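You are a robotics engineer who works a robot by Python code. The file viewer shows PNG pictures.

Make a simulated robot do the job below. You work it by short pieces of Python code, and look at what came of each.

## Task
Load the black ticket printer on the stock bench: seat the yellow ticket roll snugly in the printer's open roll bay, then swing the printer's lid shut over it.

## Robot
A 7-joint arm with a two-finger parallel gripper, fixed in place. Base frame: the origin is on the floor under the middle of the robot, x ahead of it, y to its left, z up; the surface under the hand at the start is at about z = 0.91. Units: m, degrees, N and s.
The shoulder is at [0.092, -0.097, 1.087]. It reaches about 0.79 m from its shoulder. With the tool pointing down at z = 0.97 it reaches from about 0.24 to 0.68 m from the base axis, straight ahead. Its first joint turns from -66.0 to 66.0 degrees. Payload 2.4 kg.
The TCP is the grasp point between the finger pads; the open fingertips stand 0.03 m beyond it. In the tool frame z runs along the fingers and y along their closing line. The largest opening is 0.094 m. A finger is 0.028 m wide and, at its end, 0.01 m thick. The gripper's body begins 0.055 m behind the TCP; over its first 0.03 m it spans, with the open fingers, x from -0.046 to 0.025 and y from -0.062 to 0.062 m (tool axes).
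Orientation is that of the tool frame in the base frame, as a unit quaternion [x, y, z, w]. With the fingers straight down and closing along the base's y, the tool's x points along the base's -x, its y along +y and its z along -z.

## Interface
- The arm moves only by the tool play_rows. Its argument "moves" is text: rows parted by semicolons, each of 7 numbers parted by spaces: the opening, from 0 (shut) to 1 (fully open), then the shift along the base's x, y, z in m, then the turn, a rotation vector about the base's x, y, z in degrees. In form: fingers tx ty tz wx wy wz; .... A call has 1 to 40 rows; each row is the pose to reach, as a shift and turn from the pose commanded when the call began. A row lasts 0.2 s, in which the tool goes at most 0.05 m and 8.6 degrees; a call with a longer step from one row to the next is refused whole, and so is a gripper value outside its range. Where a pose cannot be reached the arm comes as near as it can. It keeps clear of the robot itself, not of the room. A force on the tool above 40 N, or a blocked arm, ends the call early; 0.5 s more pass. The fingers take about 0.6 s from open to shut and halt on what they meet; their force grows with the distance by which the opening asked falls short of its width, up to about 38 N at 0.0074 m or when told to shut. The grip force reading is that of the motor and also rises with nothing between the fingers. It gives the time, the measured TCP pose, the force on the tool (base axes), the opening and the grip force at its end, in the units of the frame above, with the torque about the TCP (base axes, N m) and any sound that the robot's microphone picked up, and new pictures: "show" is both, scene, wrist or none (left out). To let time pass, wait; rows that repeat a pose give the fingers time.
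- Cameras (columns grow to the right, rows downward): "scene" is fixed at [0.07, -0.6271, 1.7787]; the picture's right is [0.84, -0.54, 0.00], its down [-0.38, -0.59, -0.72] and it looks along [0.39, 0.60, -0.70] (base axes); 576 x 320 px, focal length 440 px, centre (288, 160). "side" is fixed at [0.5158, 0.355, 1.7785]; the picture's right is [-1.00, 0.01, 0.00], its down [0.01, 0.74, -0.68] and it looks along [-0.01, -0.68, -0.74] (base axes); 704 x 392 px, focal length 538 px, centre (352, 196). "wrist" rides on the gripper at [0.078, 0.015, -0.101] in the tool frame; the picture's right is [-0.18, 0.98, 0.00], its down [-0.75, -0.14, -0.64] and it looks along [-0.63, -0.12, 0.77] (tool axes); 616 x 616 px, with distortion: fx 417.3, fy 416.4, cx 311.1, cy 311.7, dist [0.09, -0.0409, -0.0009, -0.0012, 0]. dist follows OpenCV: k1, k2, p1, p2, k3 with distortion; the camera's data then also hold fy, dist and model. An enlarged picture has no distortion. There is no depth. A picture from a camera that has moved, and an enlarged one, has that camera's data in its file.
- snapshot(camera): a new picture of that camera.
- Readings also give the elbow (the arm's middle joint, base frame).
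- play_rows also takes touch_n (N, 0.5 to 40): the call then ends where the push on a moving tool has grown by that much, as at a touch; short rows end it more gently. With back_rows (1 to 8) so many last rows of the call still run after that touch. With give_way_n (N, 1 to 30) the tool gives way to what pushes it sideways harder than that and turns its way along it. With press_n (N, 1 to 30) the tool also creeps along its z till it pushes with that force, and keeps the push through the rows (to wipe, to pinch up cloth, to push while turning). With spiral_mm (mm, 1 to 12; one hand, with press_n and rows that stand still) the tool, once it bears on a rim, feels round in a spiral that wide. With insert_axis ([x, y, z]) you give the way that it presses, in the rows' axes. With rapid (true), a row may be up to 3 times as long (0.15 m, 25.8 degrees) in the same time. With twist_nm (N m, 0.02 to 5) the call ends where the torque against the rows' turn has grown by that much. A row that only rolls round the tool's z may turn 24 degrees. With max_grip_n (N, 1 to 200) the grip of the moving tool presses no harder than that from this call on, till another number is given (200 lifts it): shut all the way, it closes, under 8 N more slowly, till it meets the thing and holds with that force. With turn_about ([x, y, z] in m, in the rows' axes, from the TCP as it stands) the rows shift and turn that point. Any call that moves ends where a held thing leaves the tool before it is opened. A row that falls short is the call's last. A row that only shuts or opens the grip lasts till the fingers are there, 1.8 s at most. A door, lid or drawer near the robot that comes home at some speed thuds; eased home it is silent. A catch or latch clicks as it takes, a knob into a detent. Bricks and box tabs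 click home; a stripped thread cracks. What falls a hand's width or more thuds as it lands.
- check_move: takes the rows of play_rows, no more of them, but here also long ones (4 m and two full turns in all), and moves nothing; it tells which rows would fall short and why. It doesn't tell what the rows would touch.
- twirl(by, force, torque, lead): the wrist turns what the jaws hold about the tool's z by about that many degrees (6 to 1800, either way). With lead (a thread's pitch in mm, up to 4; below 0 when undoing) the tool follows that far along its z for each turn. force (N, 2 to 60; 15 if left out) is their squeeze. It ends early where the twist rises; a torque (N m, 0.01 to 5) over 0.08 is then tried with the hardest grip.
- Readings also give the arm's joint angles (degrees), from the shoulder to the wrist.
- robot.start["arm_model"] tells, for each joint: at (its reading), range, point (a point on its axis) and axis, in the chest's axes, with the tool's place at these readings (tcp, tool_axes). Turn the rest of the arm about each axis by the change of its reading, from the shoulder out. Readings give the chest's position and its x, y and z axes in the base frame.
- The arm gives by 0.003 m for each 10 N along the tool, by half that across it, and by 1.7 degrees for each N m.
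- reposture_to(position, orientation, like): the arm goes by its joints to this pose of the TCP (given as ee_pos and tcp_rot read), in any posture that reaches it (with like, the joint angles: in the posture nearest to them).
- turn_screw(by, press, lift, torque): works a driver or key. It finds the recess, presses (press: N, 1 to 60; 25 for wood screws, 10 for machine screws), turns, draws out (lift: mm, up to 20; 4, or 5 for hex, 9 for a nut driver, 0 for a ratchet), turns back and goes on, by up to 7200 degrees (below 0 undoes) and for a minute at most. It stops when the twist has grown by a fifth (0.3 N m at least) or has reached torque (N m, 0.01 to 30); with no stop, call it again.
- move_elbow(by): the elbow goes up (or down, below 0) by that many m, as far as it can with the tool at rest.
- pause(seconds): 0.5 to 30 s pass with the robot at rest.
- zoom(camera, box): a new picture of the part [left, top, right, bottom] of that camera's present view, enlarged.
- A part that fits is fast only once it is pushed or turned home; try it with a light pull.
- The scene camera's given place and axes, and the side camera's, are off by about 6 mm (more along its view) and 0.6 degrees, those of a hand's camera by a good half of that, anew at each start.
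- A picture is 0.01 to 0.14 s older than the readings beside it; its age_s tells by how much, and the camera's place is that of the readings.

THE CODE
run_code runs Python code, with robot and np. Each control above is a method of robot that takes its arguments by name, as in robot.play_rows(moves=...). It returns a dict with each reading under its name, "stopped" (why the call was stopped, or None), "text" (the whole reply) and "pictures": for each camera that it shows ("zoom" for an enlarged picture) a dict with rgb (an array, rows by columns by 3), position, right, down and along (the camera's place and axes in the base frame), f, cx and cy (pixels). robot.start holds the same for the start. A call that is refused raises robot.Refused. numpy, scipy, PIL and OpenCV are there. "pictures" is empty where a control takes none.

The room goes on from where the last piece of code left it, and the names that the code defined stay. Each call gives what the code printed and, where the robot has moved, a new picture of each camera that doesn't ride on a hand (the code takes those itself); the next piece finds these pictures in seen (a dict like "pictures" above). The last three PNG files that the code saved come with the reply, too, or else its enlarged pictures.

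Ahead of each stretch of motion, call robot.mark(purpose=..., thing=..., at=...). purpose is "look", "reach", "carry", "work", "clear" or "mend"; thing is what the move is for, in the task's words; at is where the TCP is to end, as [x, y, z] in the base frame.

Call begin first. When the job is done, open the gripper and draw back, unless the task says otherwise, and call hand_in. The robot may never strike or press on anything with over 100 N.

Request:
begin()

```text
The code runs in /workdir/runs/start0.
clock: 0.0
ee_pos: [0.3232, -0.1348, 1.2921]
tcp_rot: [0.0, 1.0, 0.0, 0.0]
force: [0.0, 0.1, 0.2]
torque: [-0.03, 0.0, 0.01]
gripper_width: 0.0943
grasp_force: 0.0
joint angles: [46.4, -37.1, -9.8, 88.1, 0.0, 101.7, -9.4]
elbow: [0.0673, -0.0937, 1.4103]
chest position: [-0.0001, -0.0007, 1.1207]
chest axes: [[1.0, 0.0, 0.0], [0.0, 1.0, 0.0], [0.0, 0.0, 1.0]]
at 0 s; pictures: scene, side
```

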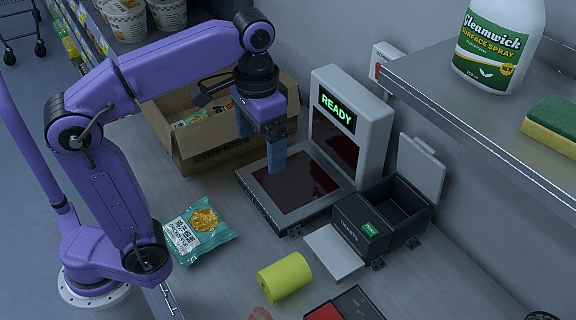

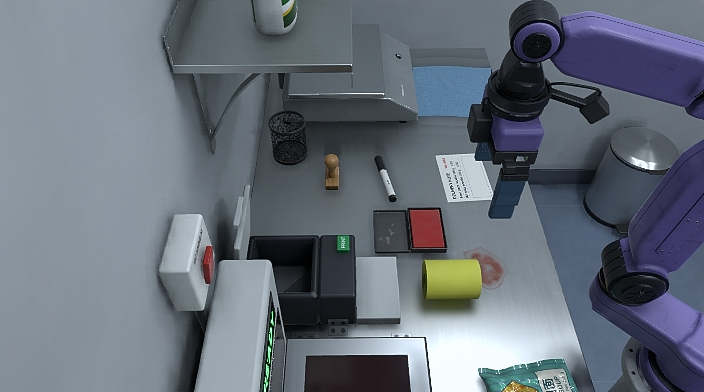

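```python
from PIL import Image
print(robot.start.keys())
print(robot.start['arm_model'])
for k,p in robot.start['pictures'].items():
    print(k,{a:b for a,b in p.items() if a!='rgb'})
def save(p,name,scale=1):
    im=Image.fromarray(np.asarray(p['rgb']).astype(np.uint8))
    if scale!=1: im=im.resize((int(im.width*scale),int(im.height*scale)),Image.LANCZOS)
    im.save(name)
Z={}
def zoom(cam,box,name):
    r=robot.zoom(camera=cam,box=box); p=r['pictures']['zoom']; Z[name]=p; save(p,name+'.png')
    print(name,p['rgb'].shape,{a:b for a,b in p.items() if a!='rgb'})
    return p
zoom('scene',[290,120,470,300],'sc1')
zoom('side',[220,170,420,370],'sd1')
r=robot.snapshot(camera='wrist'); Z['w0']=r['pictures']['wrist']; save(Z['w0'],'w0.png')
print({a:b for a,b in Z['w0'].items() if a!='rgb'})
```

```text
dict_keys(['stopped', 'text', 'clock', 'ee_pos', 'tcp_rot', 'force', 'torque', 'gripper_width', 'grasp_force', 'joint angles', 'elbow', 'chest position', 'chest axes', 'pictures', 'arm_model'])
{'at': [46.44, -37.05, -9.78, 88.12, -0.01, 101.66, -9.39], 'range': [[-64.0, 64.0], [-129.0, 129.0], [-84.0, 118.0], [2.0, 147.0], [-164.0, 164.0], [-115.0, 115.0], [-172.0, 172.0]], 'point': [[0.0, 0.0, -0.113], [0.0923, -0.0971, -0.033], [0.0923, -0.0971, 0.0], [0.0693, -0.0933, 0.2915], [0.1471, -0.1062, 0.3348], [0.3238, -0.1354, 0.3717], [0.3237, -0.1354, 0.3087]], 'axis': [[0.0, 0.0, -1.0], [0.0, 0.0, -1.0], [0.1631, 0.9866, 0.0], [0.1631, 0.9866, 0.0], [0.9663, -0.1597, 0.202], [0.1631, 0.9866, -0.0001], [-0.0001, -0.0001, -1.0]], 'slides': [False, False, False, False, False, False, False], 'tcp': [0.3237, -0.1354, 0.1737], 'tool_axes': [[-1.0, -0.0001, 0.0001], [-0.0001, 1.0, -0.0001], [-0.0001, -0.0001, -1.0]]}
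scene {'position': array([ 0.07  , -0.6271,  1.7787]), 'right': array([ 0.8403, -0.5421,  0.    ]), 'down': array([-0.3786, -0.5869, -0.7157]), 'along': array([ 0.388 ,  0.6014, -0.6984]), 'f': 439.6, 'cx': 288.0, 'cy': 160.0, 'age_s': 0.096}
wrist {'position': array([ 0.2474, -0.1213,  1.3941]), 'right': array([ 1.835e-01,  9.830e-01, -2.000e-04]), 'down': array([ 0.7537, -0.1405,  0.6421]), 'along': array([ 0.6311, -0.1179, -0.7666]), 'f': 417.3, 'cx': 311.1, 'cy': 311.7, 'fy': 416.4, 'dist': array([ 0.09  , -0.0409, -0.0009, -0.0012,  0.    ]), 'model': 'radial', 'age_s': 0.032}
side {'position': array([0.5158, 0.355 , 1.7785]), 'right': array([-1.    ,  0.0096,  0.    ]), 'down': array([ 0.0071,  0.7373, -0.6756]), 'along': array([-0.0065, -0.6755, -0.7373]), 'f': 538.5, 'cx': 352.0, 'cy': 196.0, 'age_s': 0.056}
sc1 (320, 576, 3) {'position': array([ 0.07  , -0.6271,  1.7787]), 'right': array([ 0.8403, -0.5421,  0.    ]), 'down': array([-0.3786, -0.5869, -0.7157]), 'along': array([ 0.388 ,  0.6014, -0.6984]), 'f': 781.5, 'cx': 124.4, 'cy': 71.1, 'age_s': 0.096}
sd1 (392, 704, 3) {'position': array([0.5158, 0.355 , 1.7785]), 'right': array([-1.    ,  0.0096,  0.    ]), 'down': array([ 0.0071,  0.7373, -0.6756]), 'along': array([-0.0065, -0.6755, -0.7373]), 'f': 1055.5, 'cx': 414.7, 'cy': 51.0, 'age_s': 0.056}
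{'position': array([ 0.2474, -0.1213,  1.3941]), 'right': array([ 1.835e-01,  9.830e-01, -2.000e-04]), 'down': array([ 0.7537, -0.1405,  0.6421]), 'along': array([ 0.6311, -0.1179, -0.7666]), 'f': 417.3, 'cx': 311.1, 'cy': 311.7, 'fy': 416.4, 'dist': array([ 0.09  , -0.0409, -0.0009, -0.0012,  0.    ]), 'model': 'radial', 'age_s': 0.032}
at 0 s; pictures: sc1.png, sd1.png, w0.png
```

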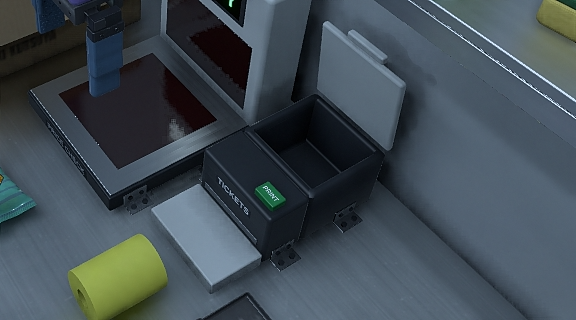

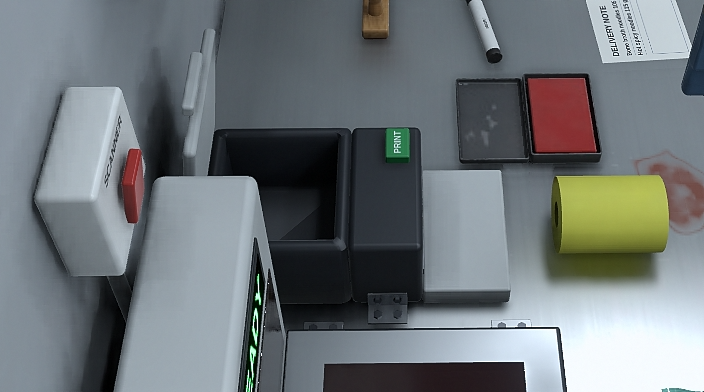

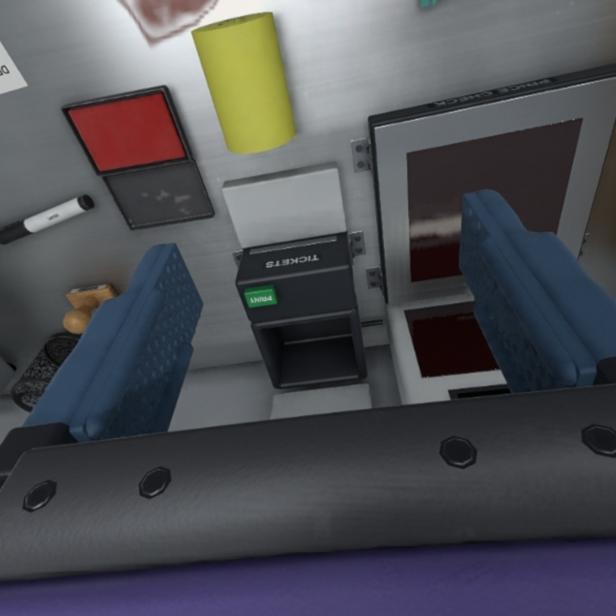

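```python
zoom('scene',[320,125,470,260],'sc2')
zoom('side',[225,215,375,335],'sd2')
zoom('wrist',[200,210,420,430],'w1')
for n in ['sc2','sd2','w1']: save(Z[n],n+'.png',2)
```

```text
sc2 (320, 576, 3) {'position': array([ 0.07  , -0.6271,  1.7787]), 'right': array([ 0.8403, -0.5421,  0.    ]), 'down': array([-0.3786, -0.5869, -0.7157]), 'along': array([ 0.388 ,  0.6014, -0.6984]), 'f': 1042.0, 'cx': 34.4, 'cy': 83.0, 'age_s': 0.096}
sd2 (392, 704, 3) {'position': array([0.5158, 0.355 , 1.7785]), 'right': array([-1.    ,  0.0096,  0.    ]), 'down': array([ 0.0071,  0.7373, -0.6756]), 'along': array([-0.0065, -0.6755, -0.7373]), 'f': 1759.1, 'cx': 521.9, 'cy': -62.1, 'age_s': 0.056}
w1 (616, 616, 3) {'position': array([ 0.2474, -0.1213,  1.3941]), 'right': array([ 1.835e-01,  9.830e-01, -2.000e-04]), 'down': array([ 0.7537, -0.1405,  0.6421]), 'along': array([ 0.6311, -0.1179, -0.7666]), 'f': 1172.8, 'cx': 310.6, 'cy': 284.8, 'age_s': 0.032}
at 0 s; pictures: sc2.png, sd2.png, w1.png
```

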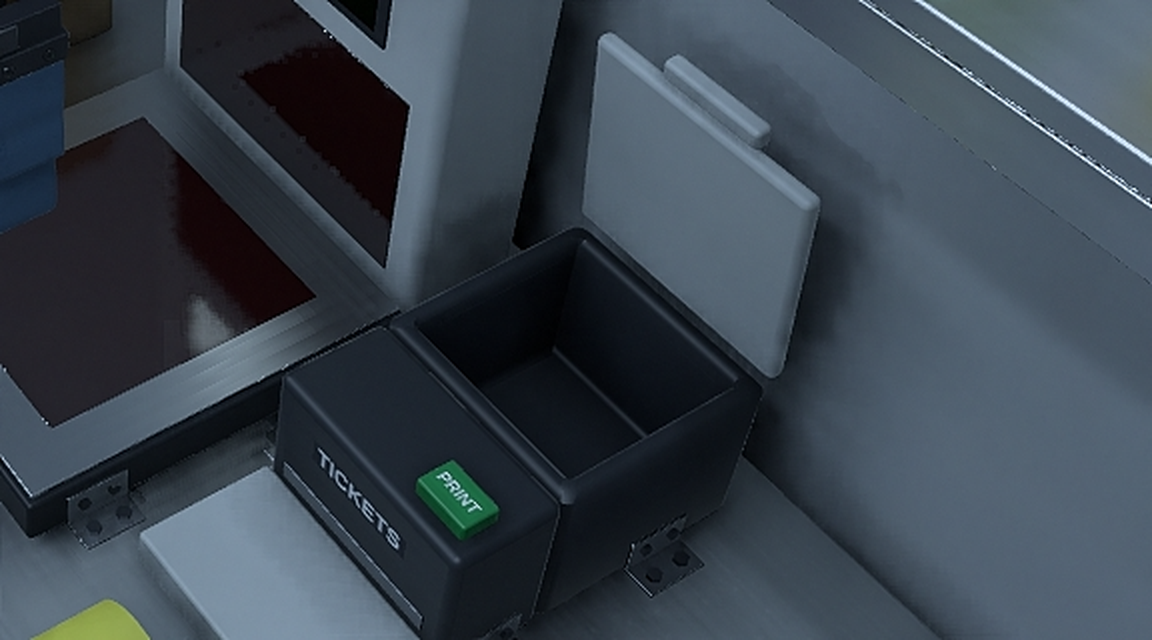

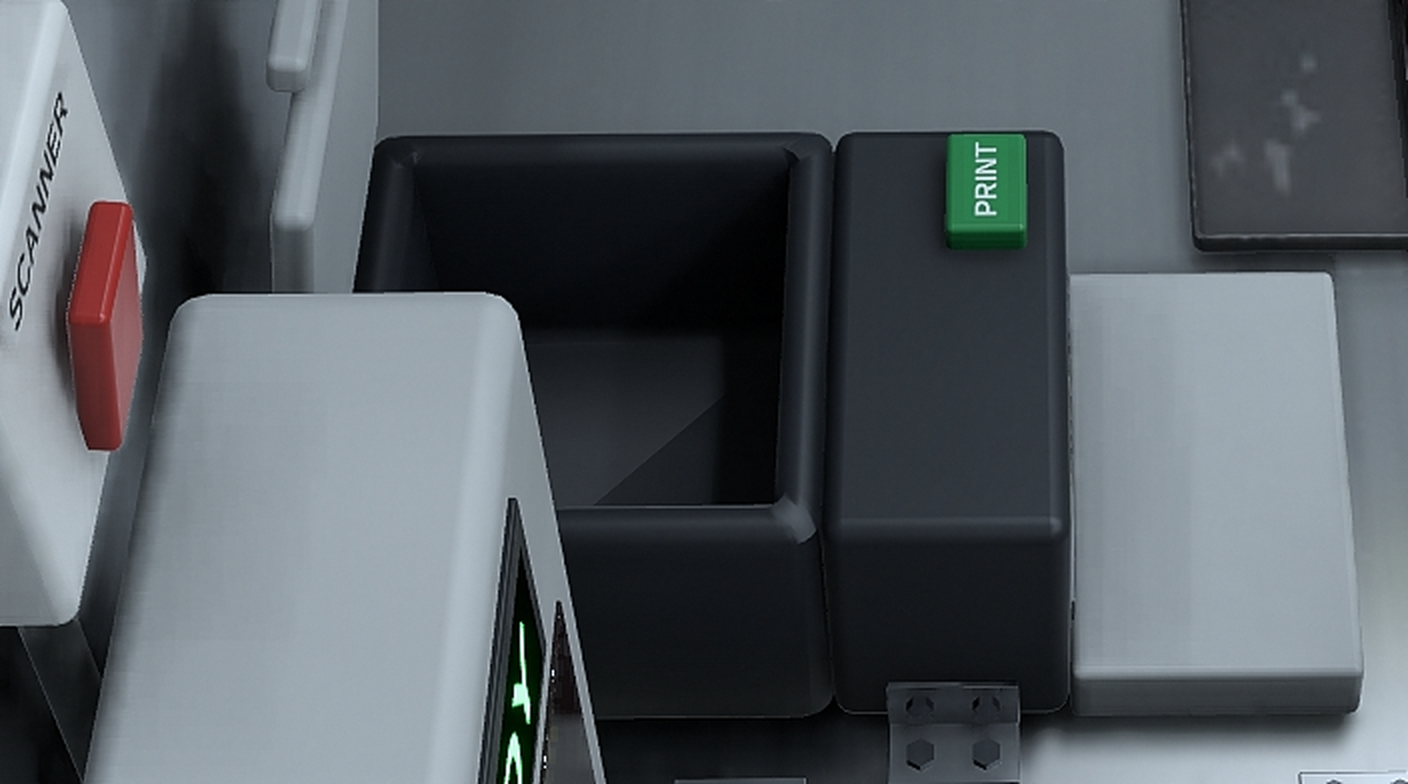

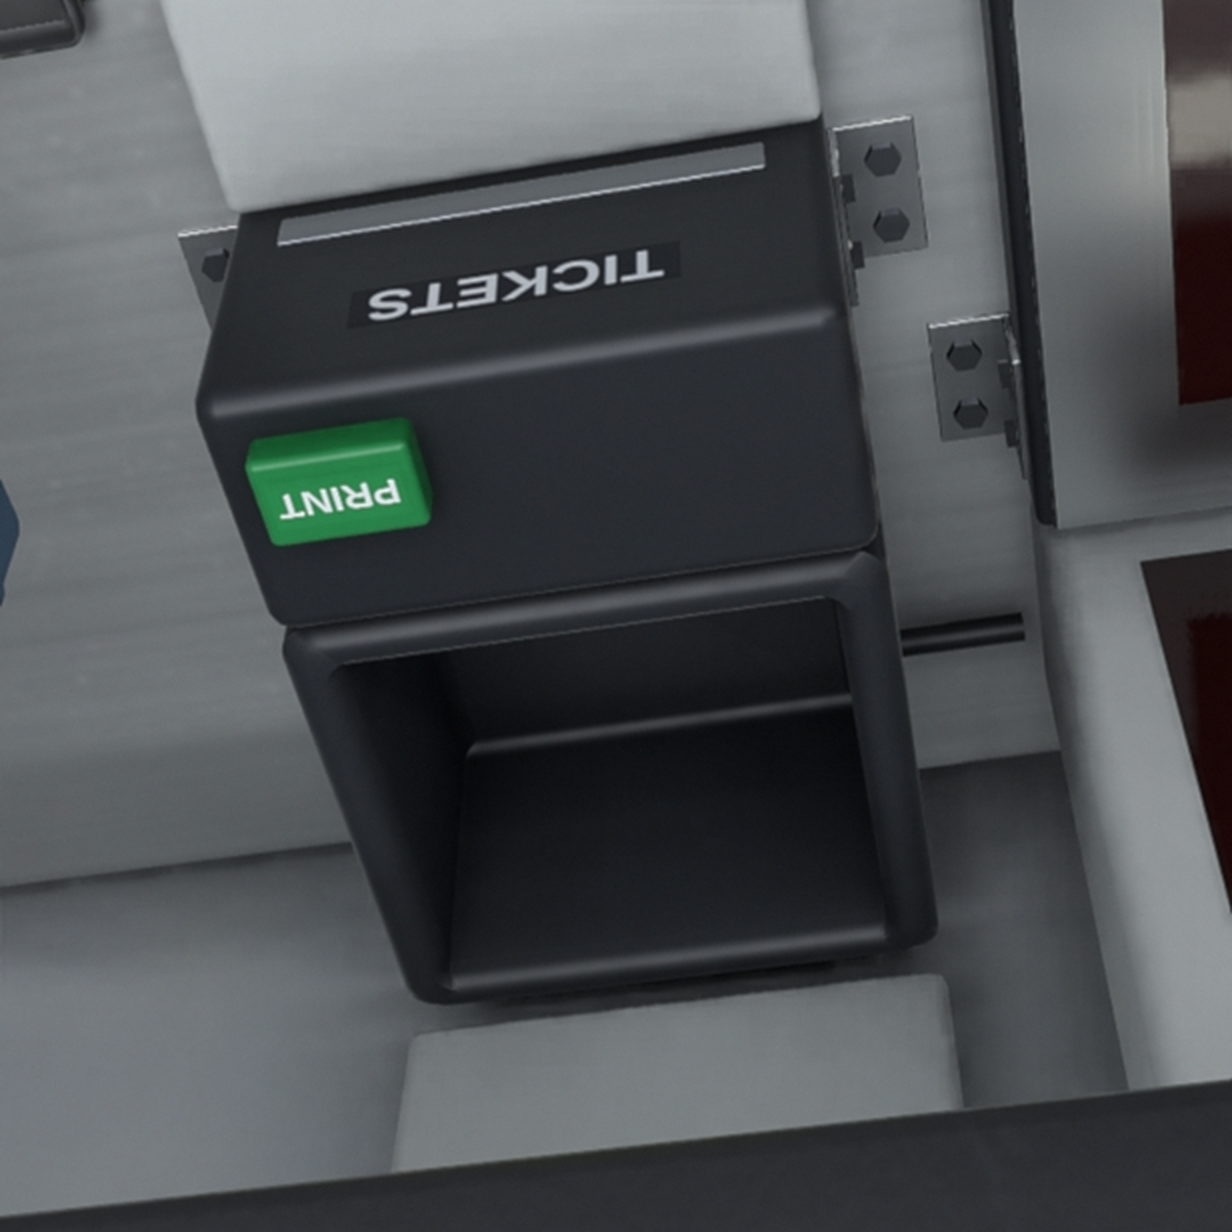

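```python
zoom('scene',[240,240,340,315],'sc3')
zoom('side',[400,240,500,320],'sd3')
zoom('wrist',[150,0,330,180],'w2')
for n in ['sc3','sd3','w2']: save(Z[n],n+'.png',2)
```

```text
sc3 (320, 576, 3) {'position': array([ 0.07  , -0.6271,  1.7787]), 'right': array([ 0.8403, -0.5421,  0.    ]), 'down': array([-0.3786, -0.5869, -0.7157]), 'along': array([ 0.388 ,  0.6014, -0.6984]), 'f': 1875.6, 'cx': 279.5, 'cy': -341.3, 'age_s': 0.096}
sd3 (392, 704, 3) {'position': array([0.5158, 0.355 , 1.7785]), 'right': array([-1.    ,  0.0096,  0.    ]), 'down': array([ 0.0071,  0.7373, -0.6756]), 'along': array([-0.0065, -0.6755, -0.7373]), 'f': 2638.7, 'cx': -128.2, 'cy': -215.6, 'age_s': 0.056}
w2 (616, 616, 3) {'position': array([ 0.2474, -0.1213,  1.3941]), 'right': array([ 1.835e-01,  9.830e-01, -2.000e-04]), 'down': array([ 0.7537, -0.1405,  0.6421]), 'along': array([ 0.6311, -0.1179, -0.7666]), 'f': 1456.5, 'cx': 550.5, 'cy': 1055.4, 'age_s': 0.032}
at 0 s; pictures: sc3.png, sd3.png, w2.png
```

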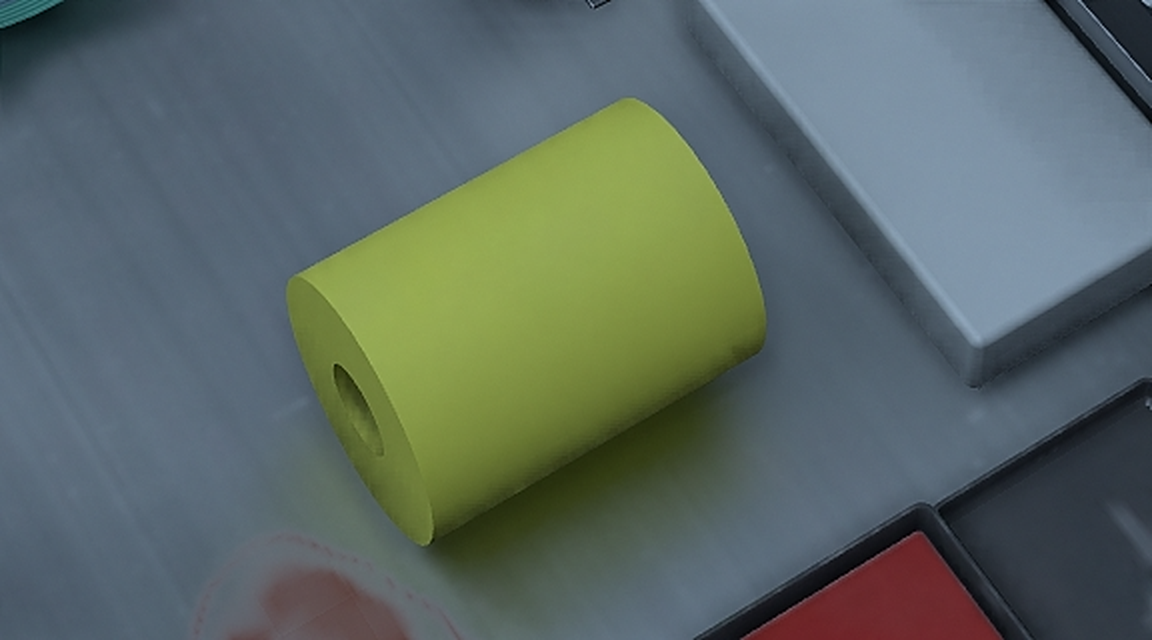

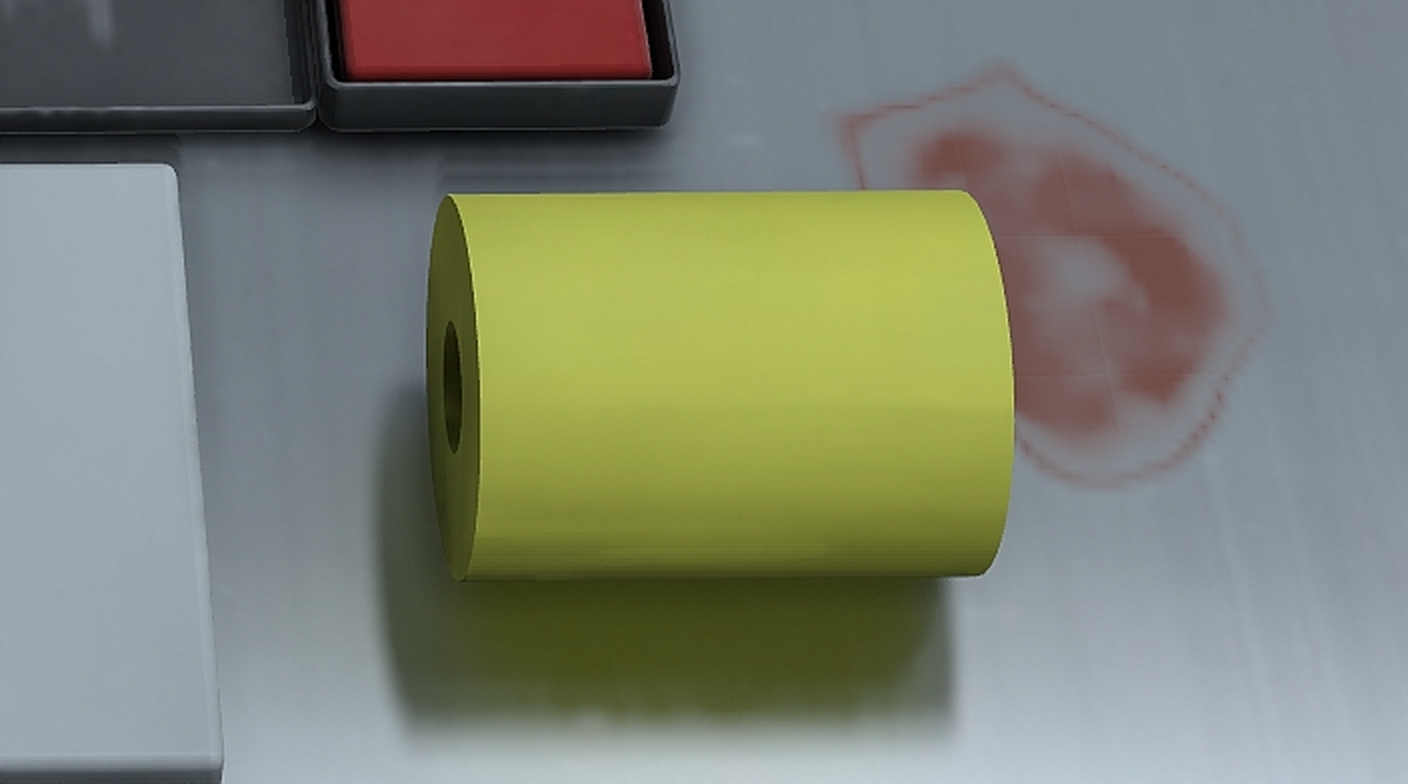

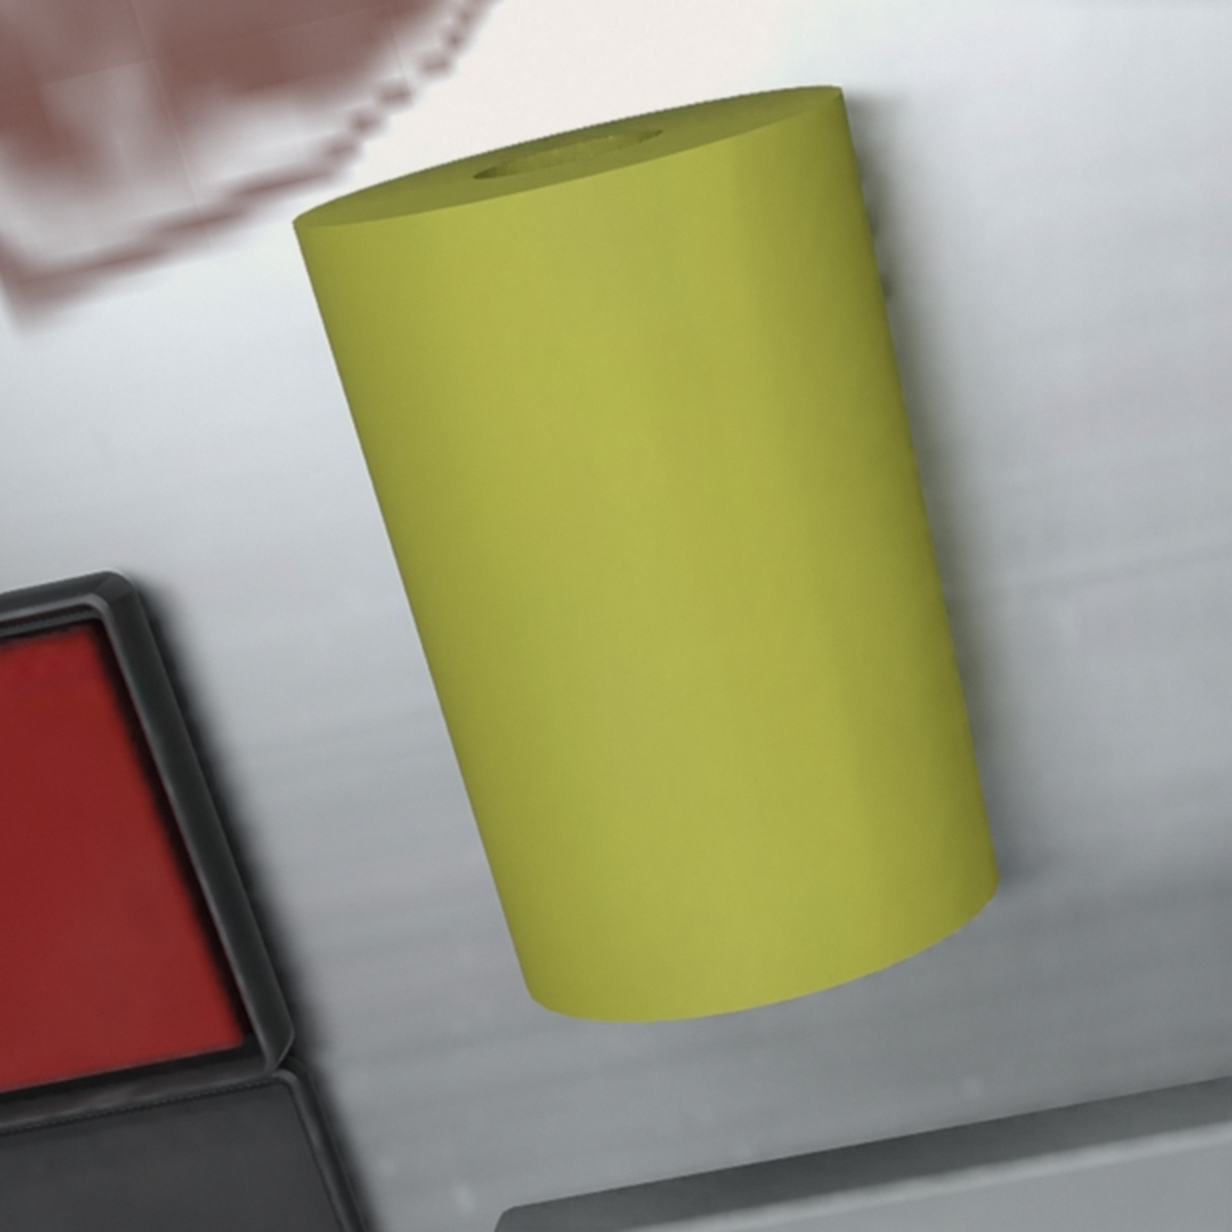

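```python
def ray(p,u,v,s=2):
    u=u/s; v=v/s
    d=np.array(p['along'])+np.array(p['right'])*(u-p['cx'])/p['f']+np.array(p['down'])*(v-p['cy'])/p.get('fy',p['f'])
    return np.array(p['position']),d/np.linalg.norm(d)
def onz(n,u,v,z,s=2):
    o,d=ray(Z[n],u,v,s); return o+d*(z-o[2])/d[2]
def tri(obs,s=2):
    A=np.zeros((3,3));b=np.zeros(3);R=[]
    for n,u,v in obs:
        o,d=ray(Z[n],u,v,s); M=np.eye(3)-np.outer(d,d);A+=M;b+=M@o;R.append((o,M))
    x=np.linalg.solve(A,b)
    return np.round(x,4),[round(float(np.linalg.norm(M@(x-o))),4) for o,M in R]
def proj(p,X,s=2):
    X=np.atleast_2d(X)-p['position']
    z=X@p['along']
    return np.stack([(X@p['right']/z*p['f']+p['cx'])*s,(X@p['down']/z*p.get('fy',p['f'])+p['cy'])*s],1)
print('roll near end',tri([('sc3',358,410),('w2',567,155)]))
print('PRINT',tri([('sc2',459,493),('sd2',987,180),('w1',341,498)]))
print('bay front +y inner',tri([('sc2',413,323),('sd2',778,507),('w1',835,597)]))
print('bay front -y inner',tri([('sc2',568,481),('sd2',793,160),('w1',332,666)]))
print('bay back -y inner',tri([('sc2',738,378),('sd2',412,163),('w1',452,985)]))
print('bay back +y inner',tri([('sc2',584,238),('w1',886,932)]))
print('floor back -y',tri([('sd2',441,330),('w1',470,748)]))
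print('tray front -y',tri([('sc3',977,345),('sd3',172,166),('w2',505,1232)]))
print('lid top +y',tri([('sc2',608,38),('sd2',292,222)]))
print('tab +y',tri([('sc2',677,58),('sd2',288,65)]))
for n,u,v in [('sc3',358,410),('w2',567,155),('sd3',453,387),('sd3',985,382)]:
    print(n,onz(n,u,v,0.94))
```

```text
roll near end (array([ 0.2843, -0.1998,  0.9361]), [0.002, 0.002])
PRINT (array([ 0.5299, -0.2367,  1.0101]), [0.0037, 0.0042, 0.0043])
bay front +y inner (array([ 0.5838, -0.1394,  1.0007]), [0.0042, 0.0045, 0.0039])
bay front -y inner (array([ 0.5841, -0.2536,  0.999 ]), [0.0033, 0.0041, 0.0042])
bay back -y inner (array([ 0.6917, -0.2521,  1.0024]), [0.0052, 0.0059, 0.0055])
bay back +y inner (array([ 0.7063, -0.1392,  0.9925]), [0.0023, 0.0023])
floor back -y (array([ 0.687 , -0.2459,  0.9275]), [0.0002, 0.0002])
tray front -y (array([ 0.4273, -0.2616,  0.9257]), [0.0043, 0.0034, 0.0052])
lid top +y (array([ 0.6869, -0.1352,  1.1312]), [0.004, 0.004])
tab +y (array([ 0.6913, -0.1722,  1.1435]), [0.0045, 0.0045])
sc3 [ 0.28521091 -0.20213348  0.94      ]
w2 [ 0.28206371 -0.19855892  0.94      ]
sd3 [ 0.376567   -0.20254318  0.94      ]
sd3 [ 0.27599507 -0.20269905  0.94      ]
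at 0 s; pictures: none, as the robot has not moved
```

```python
zoom('side',[440,0,640,230],'sd4')
zoom('scene',[180,0,330,190],'sc4')
zoom('side',[140,0,400,330],'sd5')
for n in ['sd4','sc4','sd5']: save(Z[n],n+'.png',2)
```

```text
sd4 (392, 704, 3) {'position': array([0.5158, 0.355 , 1.7785]), 'right': array([-1.    ,  0.0096,  0.    ]), 'down': array([ 0.0071,  0.7373, -0.6756]), 'along': array([-0.0065, -0.6755, -0.7373]), 'f': 917.8, 'cx': 104.1, 'cy': 334.1, 'age_s': 0.056}
sc4 (320, 576, 3) {'position': array([ 0.07  , -0.6271,  1.7787]), 'right': array([ 0.8403, -0.5421,  0.    ]), 'down': array([-0.3786, -0.5869, -0.7157]), 'along': array([ 0.388 ,  0.6014, -0.6984]), 'f': 740.4, 'cx': 343.6, 'cy': 269.5, 'age_s': 0.096}
sd5 (392, 704, 3) {'position': array([0.5158, 0.355 , 1.7785]), 'right': array([-1.    ,  0.0096,  0.    ]), 'down': array([ 0.0071,  0.7373, -0.6756]), 'along': array([-0.0065, -0.6755, -0.7373]), 'f': 639.7, 'cx': 418.1, 'cy': 232.8, 'age_s': 0.056}
at 0 s; pictures: sd4.png, sc4.png, sd5.png
```

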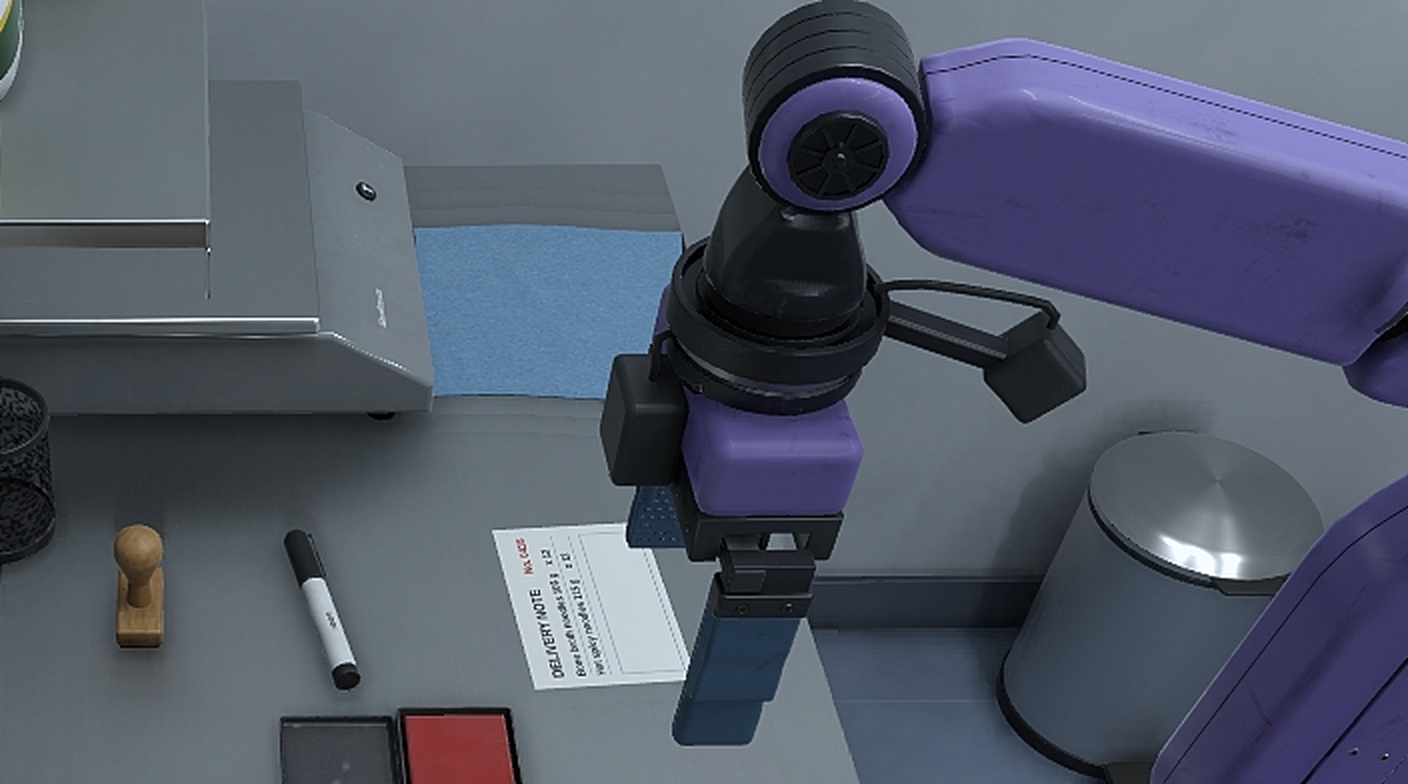

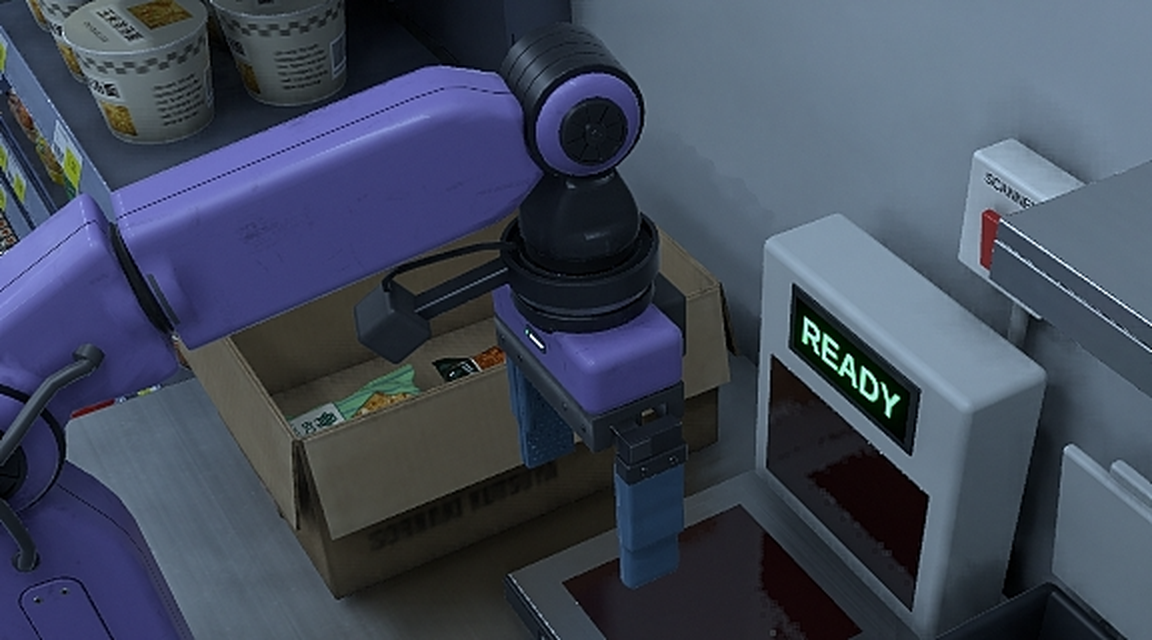

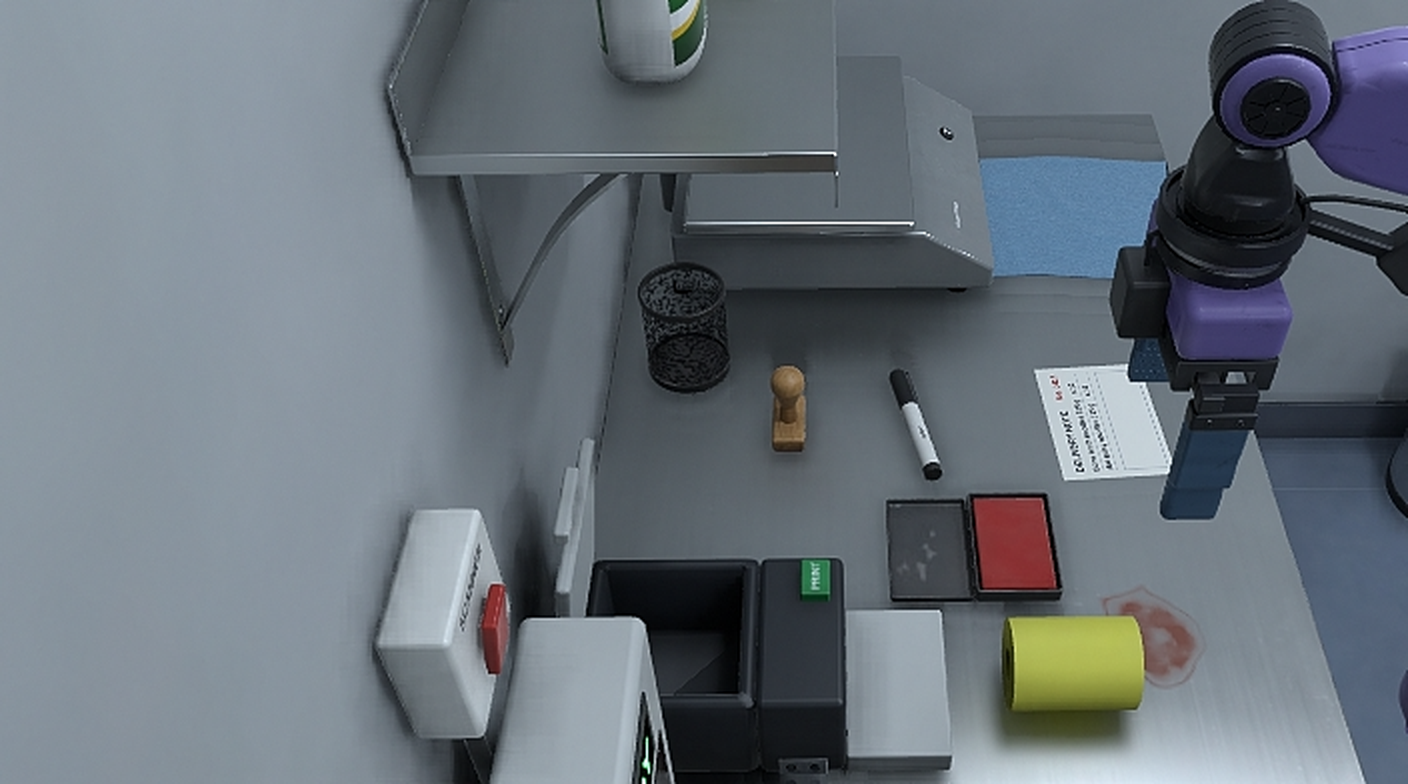

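```python
def mosaic(cam,box,name,k=5):
    # build a k-times enlarged picture of box out of zoom tiles
    base=robot.snapshot(camera=cam)['pictures'][cam]
    H,W=base['rgb'].shape[:2]
    l,t,r_,b=box
    out=np.zeros((int((b-t)*k),int((r_-l)*k),3),np.uint8)
    P={a:base[a] for a in ['position','right','down','along']}
    P['f']=base['f']*k;P['cx']=(base['cx']-l)*k;P['cy']=(base['cy']-t)*k
    tw,th=W/k,H/k
    import cv2
    ys=np.arange(t,b,th*0.9);xs=np.arange(l,r_,tw*0.9)
    for y in ys:
        for x in xs:
            x0=min(x,W-tw);y0=min(y,H-th)
            p=robot.zoom(camera=cam,box=[int(x0),int(y0),int(x0+tw),int(y0+th)])['pictures']['zoom']
            s=P['f']/p['f']
            M=np.array([[s,0,P['cx']-0.5-s*(p['cx']-0.5)],[0,s,P['cy']-0.5-s*(p['cy']-0.5)]])
            w=cv2.warpAffine(np.asarray(p['rgb']).astype(np.uint8),M,(out.shape[1],out.shape[0]),flags=cv2.INTER_CUBIC,borderMode=cv2.BORDER_REPLICATE)
            m=cv2.warpAffine(np.ones(p['rgb'].shape[:2],np.uint8),M,(out.shape[1],out.shape[0]),flags=cv2.INTER_NEAREST)>0
            out[m]=w[m]
    P['rgb']=out;Z[name]=P
    g=(255*(out/255.)**0.7).astype(np.uint8)
    Image.fromarray(g).save(name+'.png')
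    return P
mosaic('scene',[225,110,465,320],'SC',5)
mosaic('side',[225,150,525,370],'SD',5)
print(robot.pause.__doc__)
```

```text
None
at 0 s; pictures: SC.png, SD.png
```

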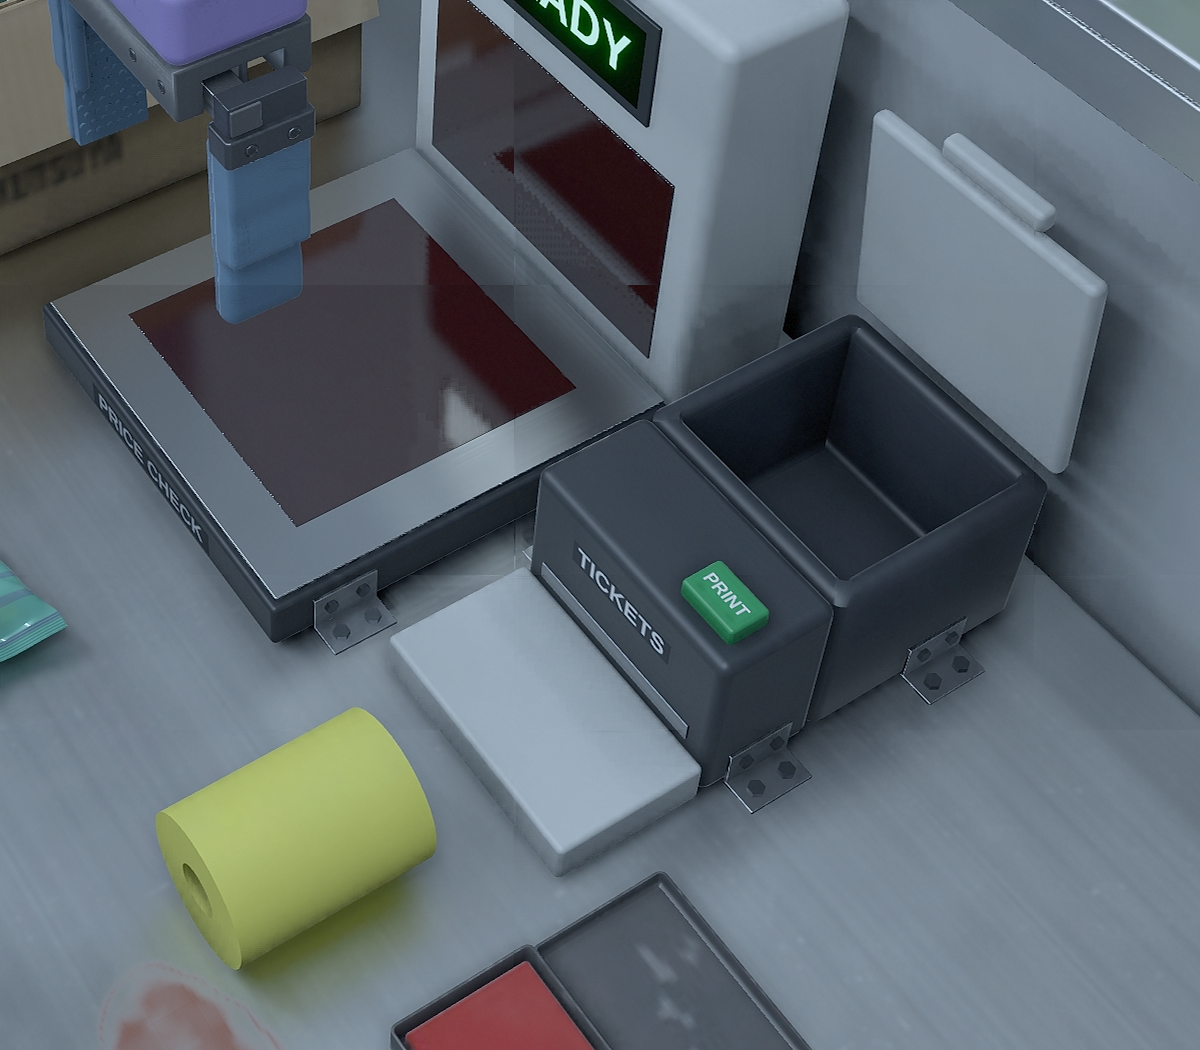

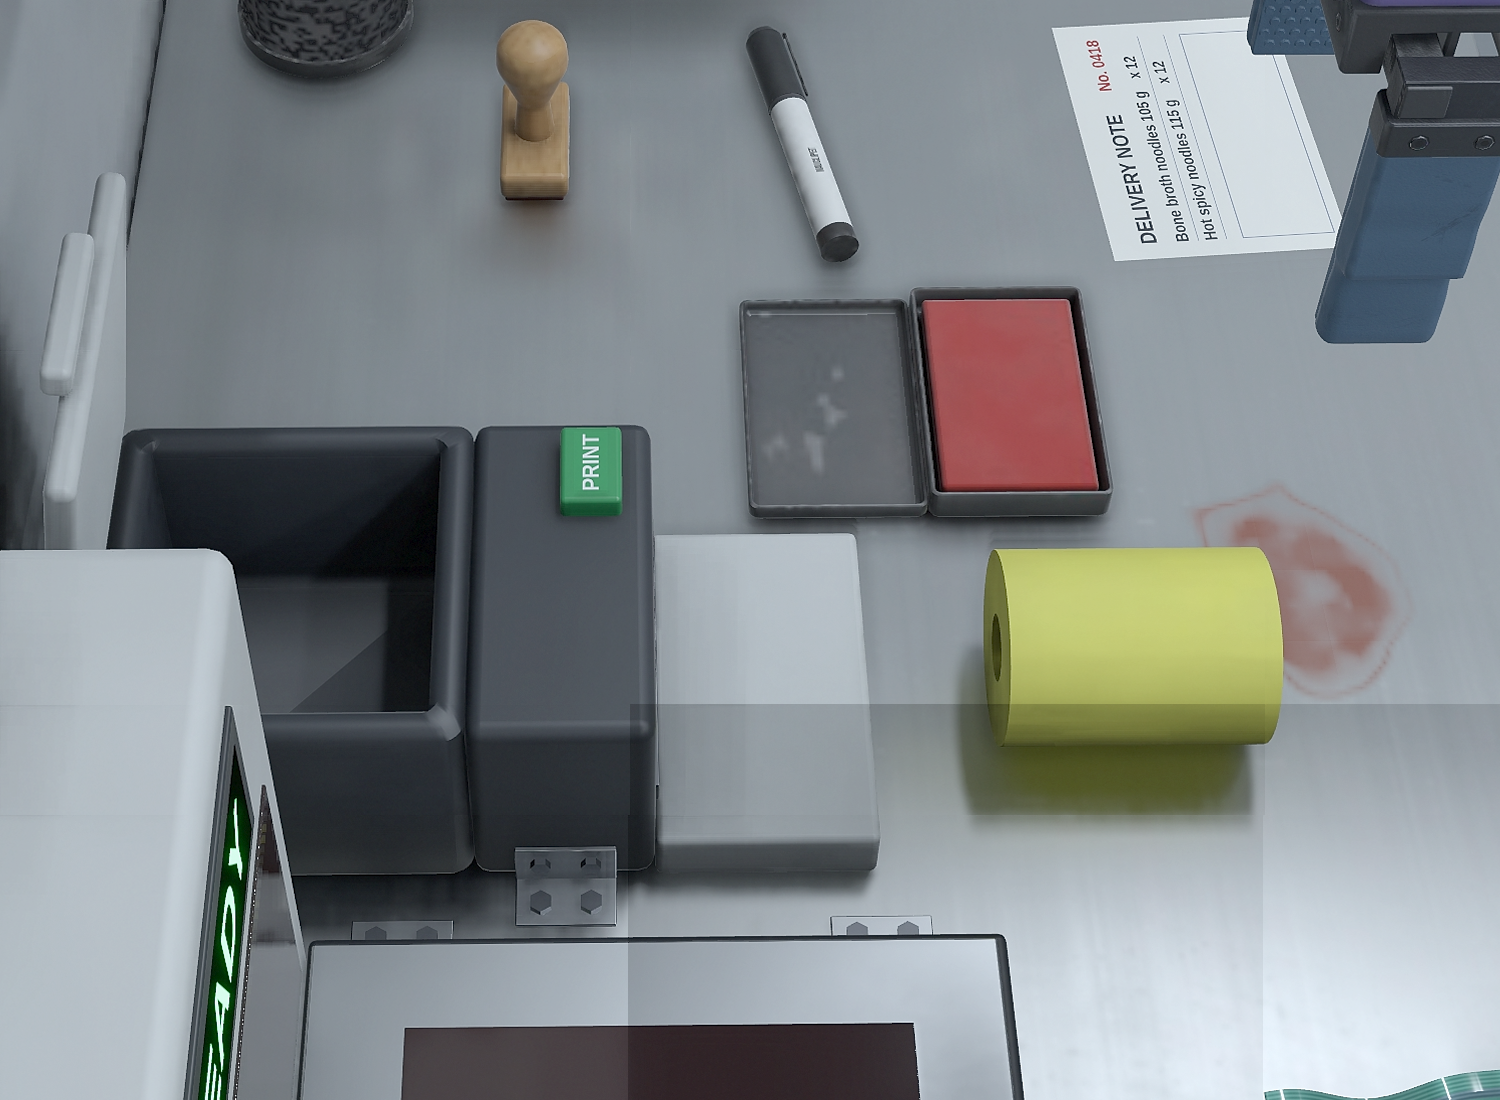

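```python
zoom('wrist',[0,0,308,308],'w3');zoom('wrist',[308,20,616,328],'w4')
for n in ['w3','w4']: save(Z[n],n+'.png',2)
mosaic('scene',[290,20,576,200],'SC2',4)
```

```text
w3 (616, 616, 3) {'position': array([ 0.2474, -0.1213,  1.3941]), 'right': array([ 1.835e-01,  9.830e-01, -2.000e-04]), 'down': array([ 0.7537, -0.1405,  0.6421]), 'along': array([ 0.6311, -0.1179, -0.7666]), 'f': 863.8, 'cx': 620.9, 'cy': 622.9, 'age_s': 0.032}
w4 (616, 616, 3) {'position': array([ 0.2474, -0.1213,  1.3941]), 'right': array([ 1.835e-01,  9.830e-01, -2.000e-04]), 'down': array([ 0.7537, -0.1405,  0.6421]), 'along': array([ 0.6311, -0.1179, -0.7666]), 'f': 860.1, 'cx': 6.6, 'cy': 582.3, 'age_s': 0.032}
at 0 s; pictures: w3.png, w4.png, SC2.png
```

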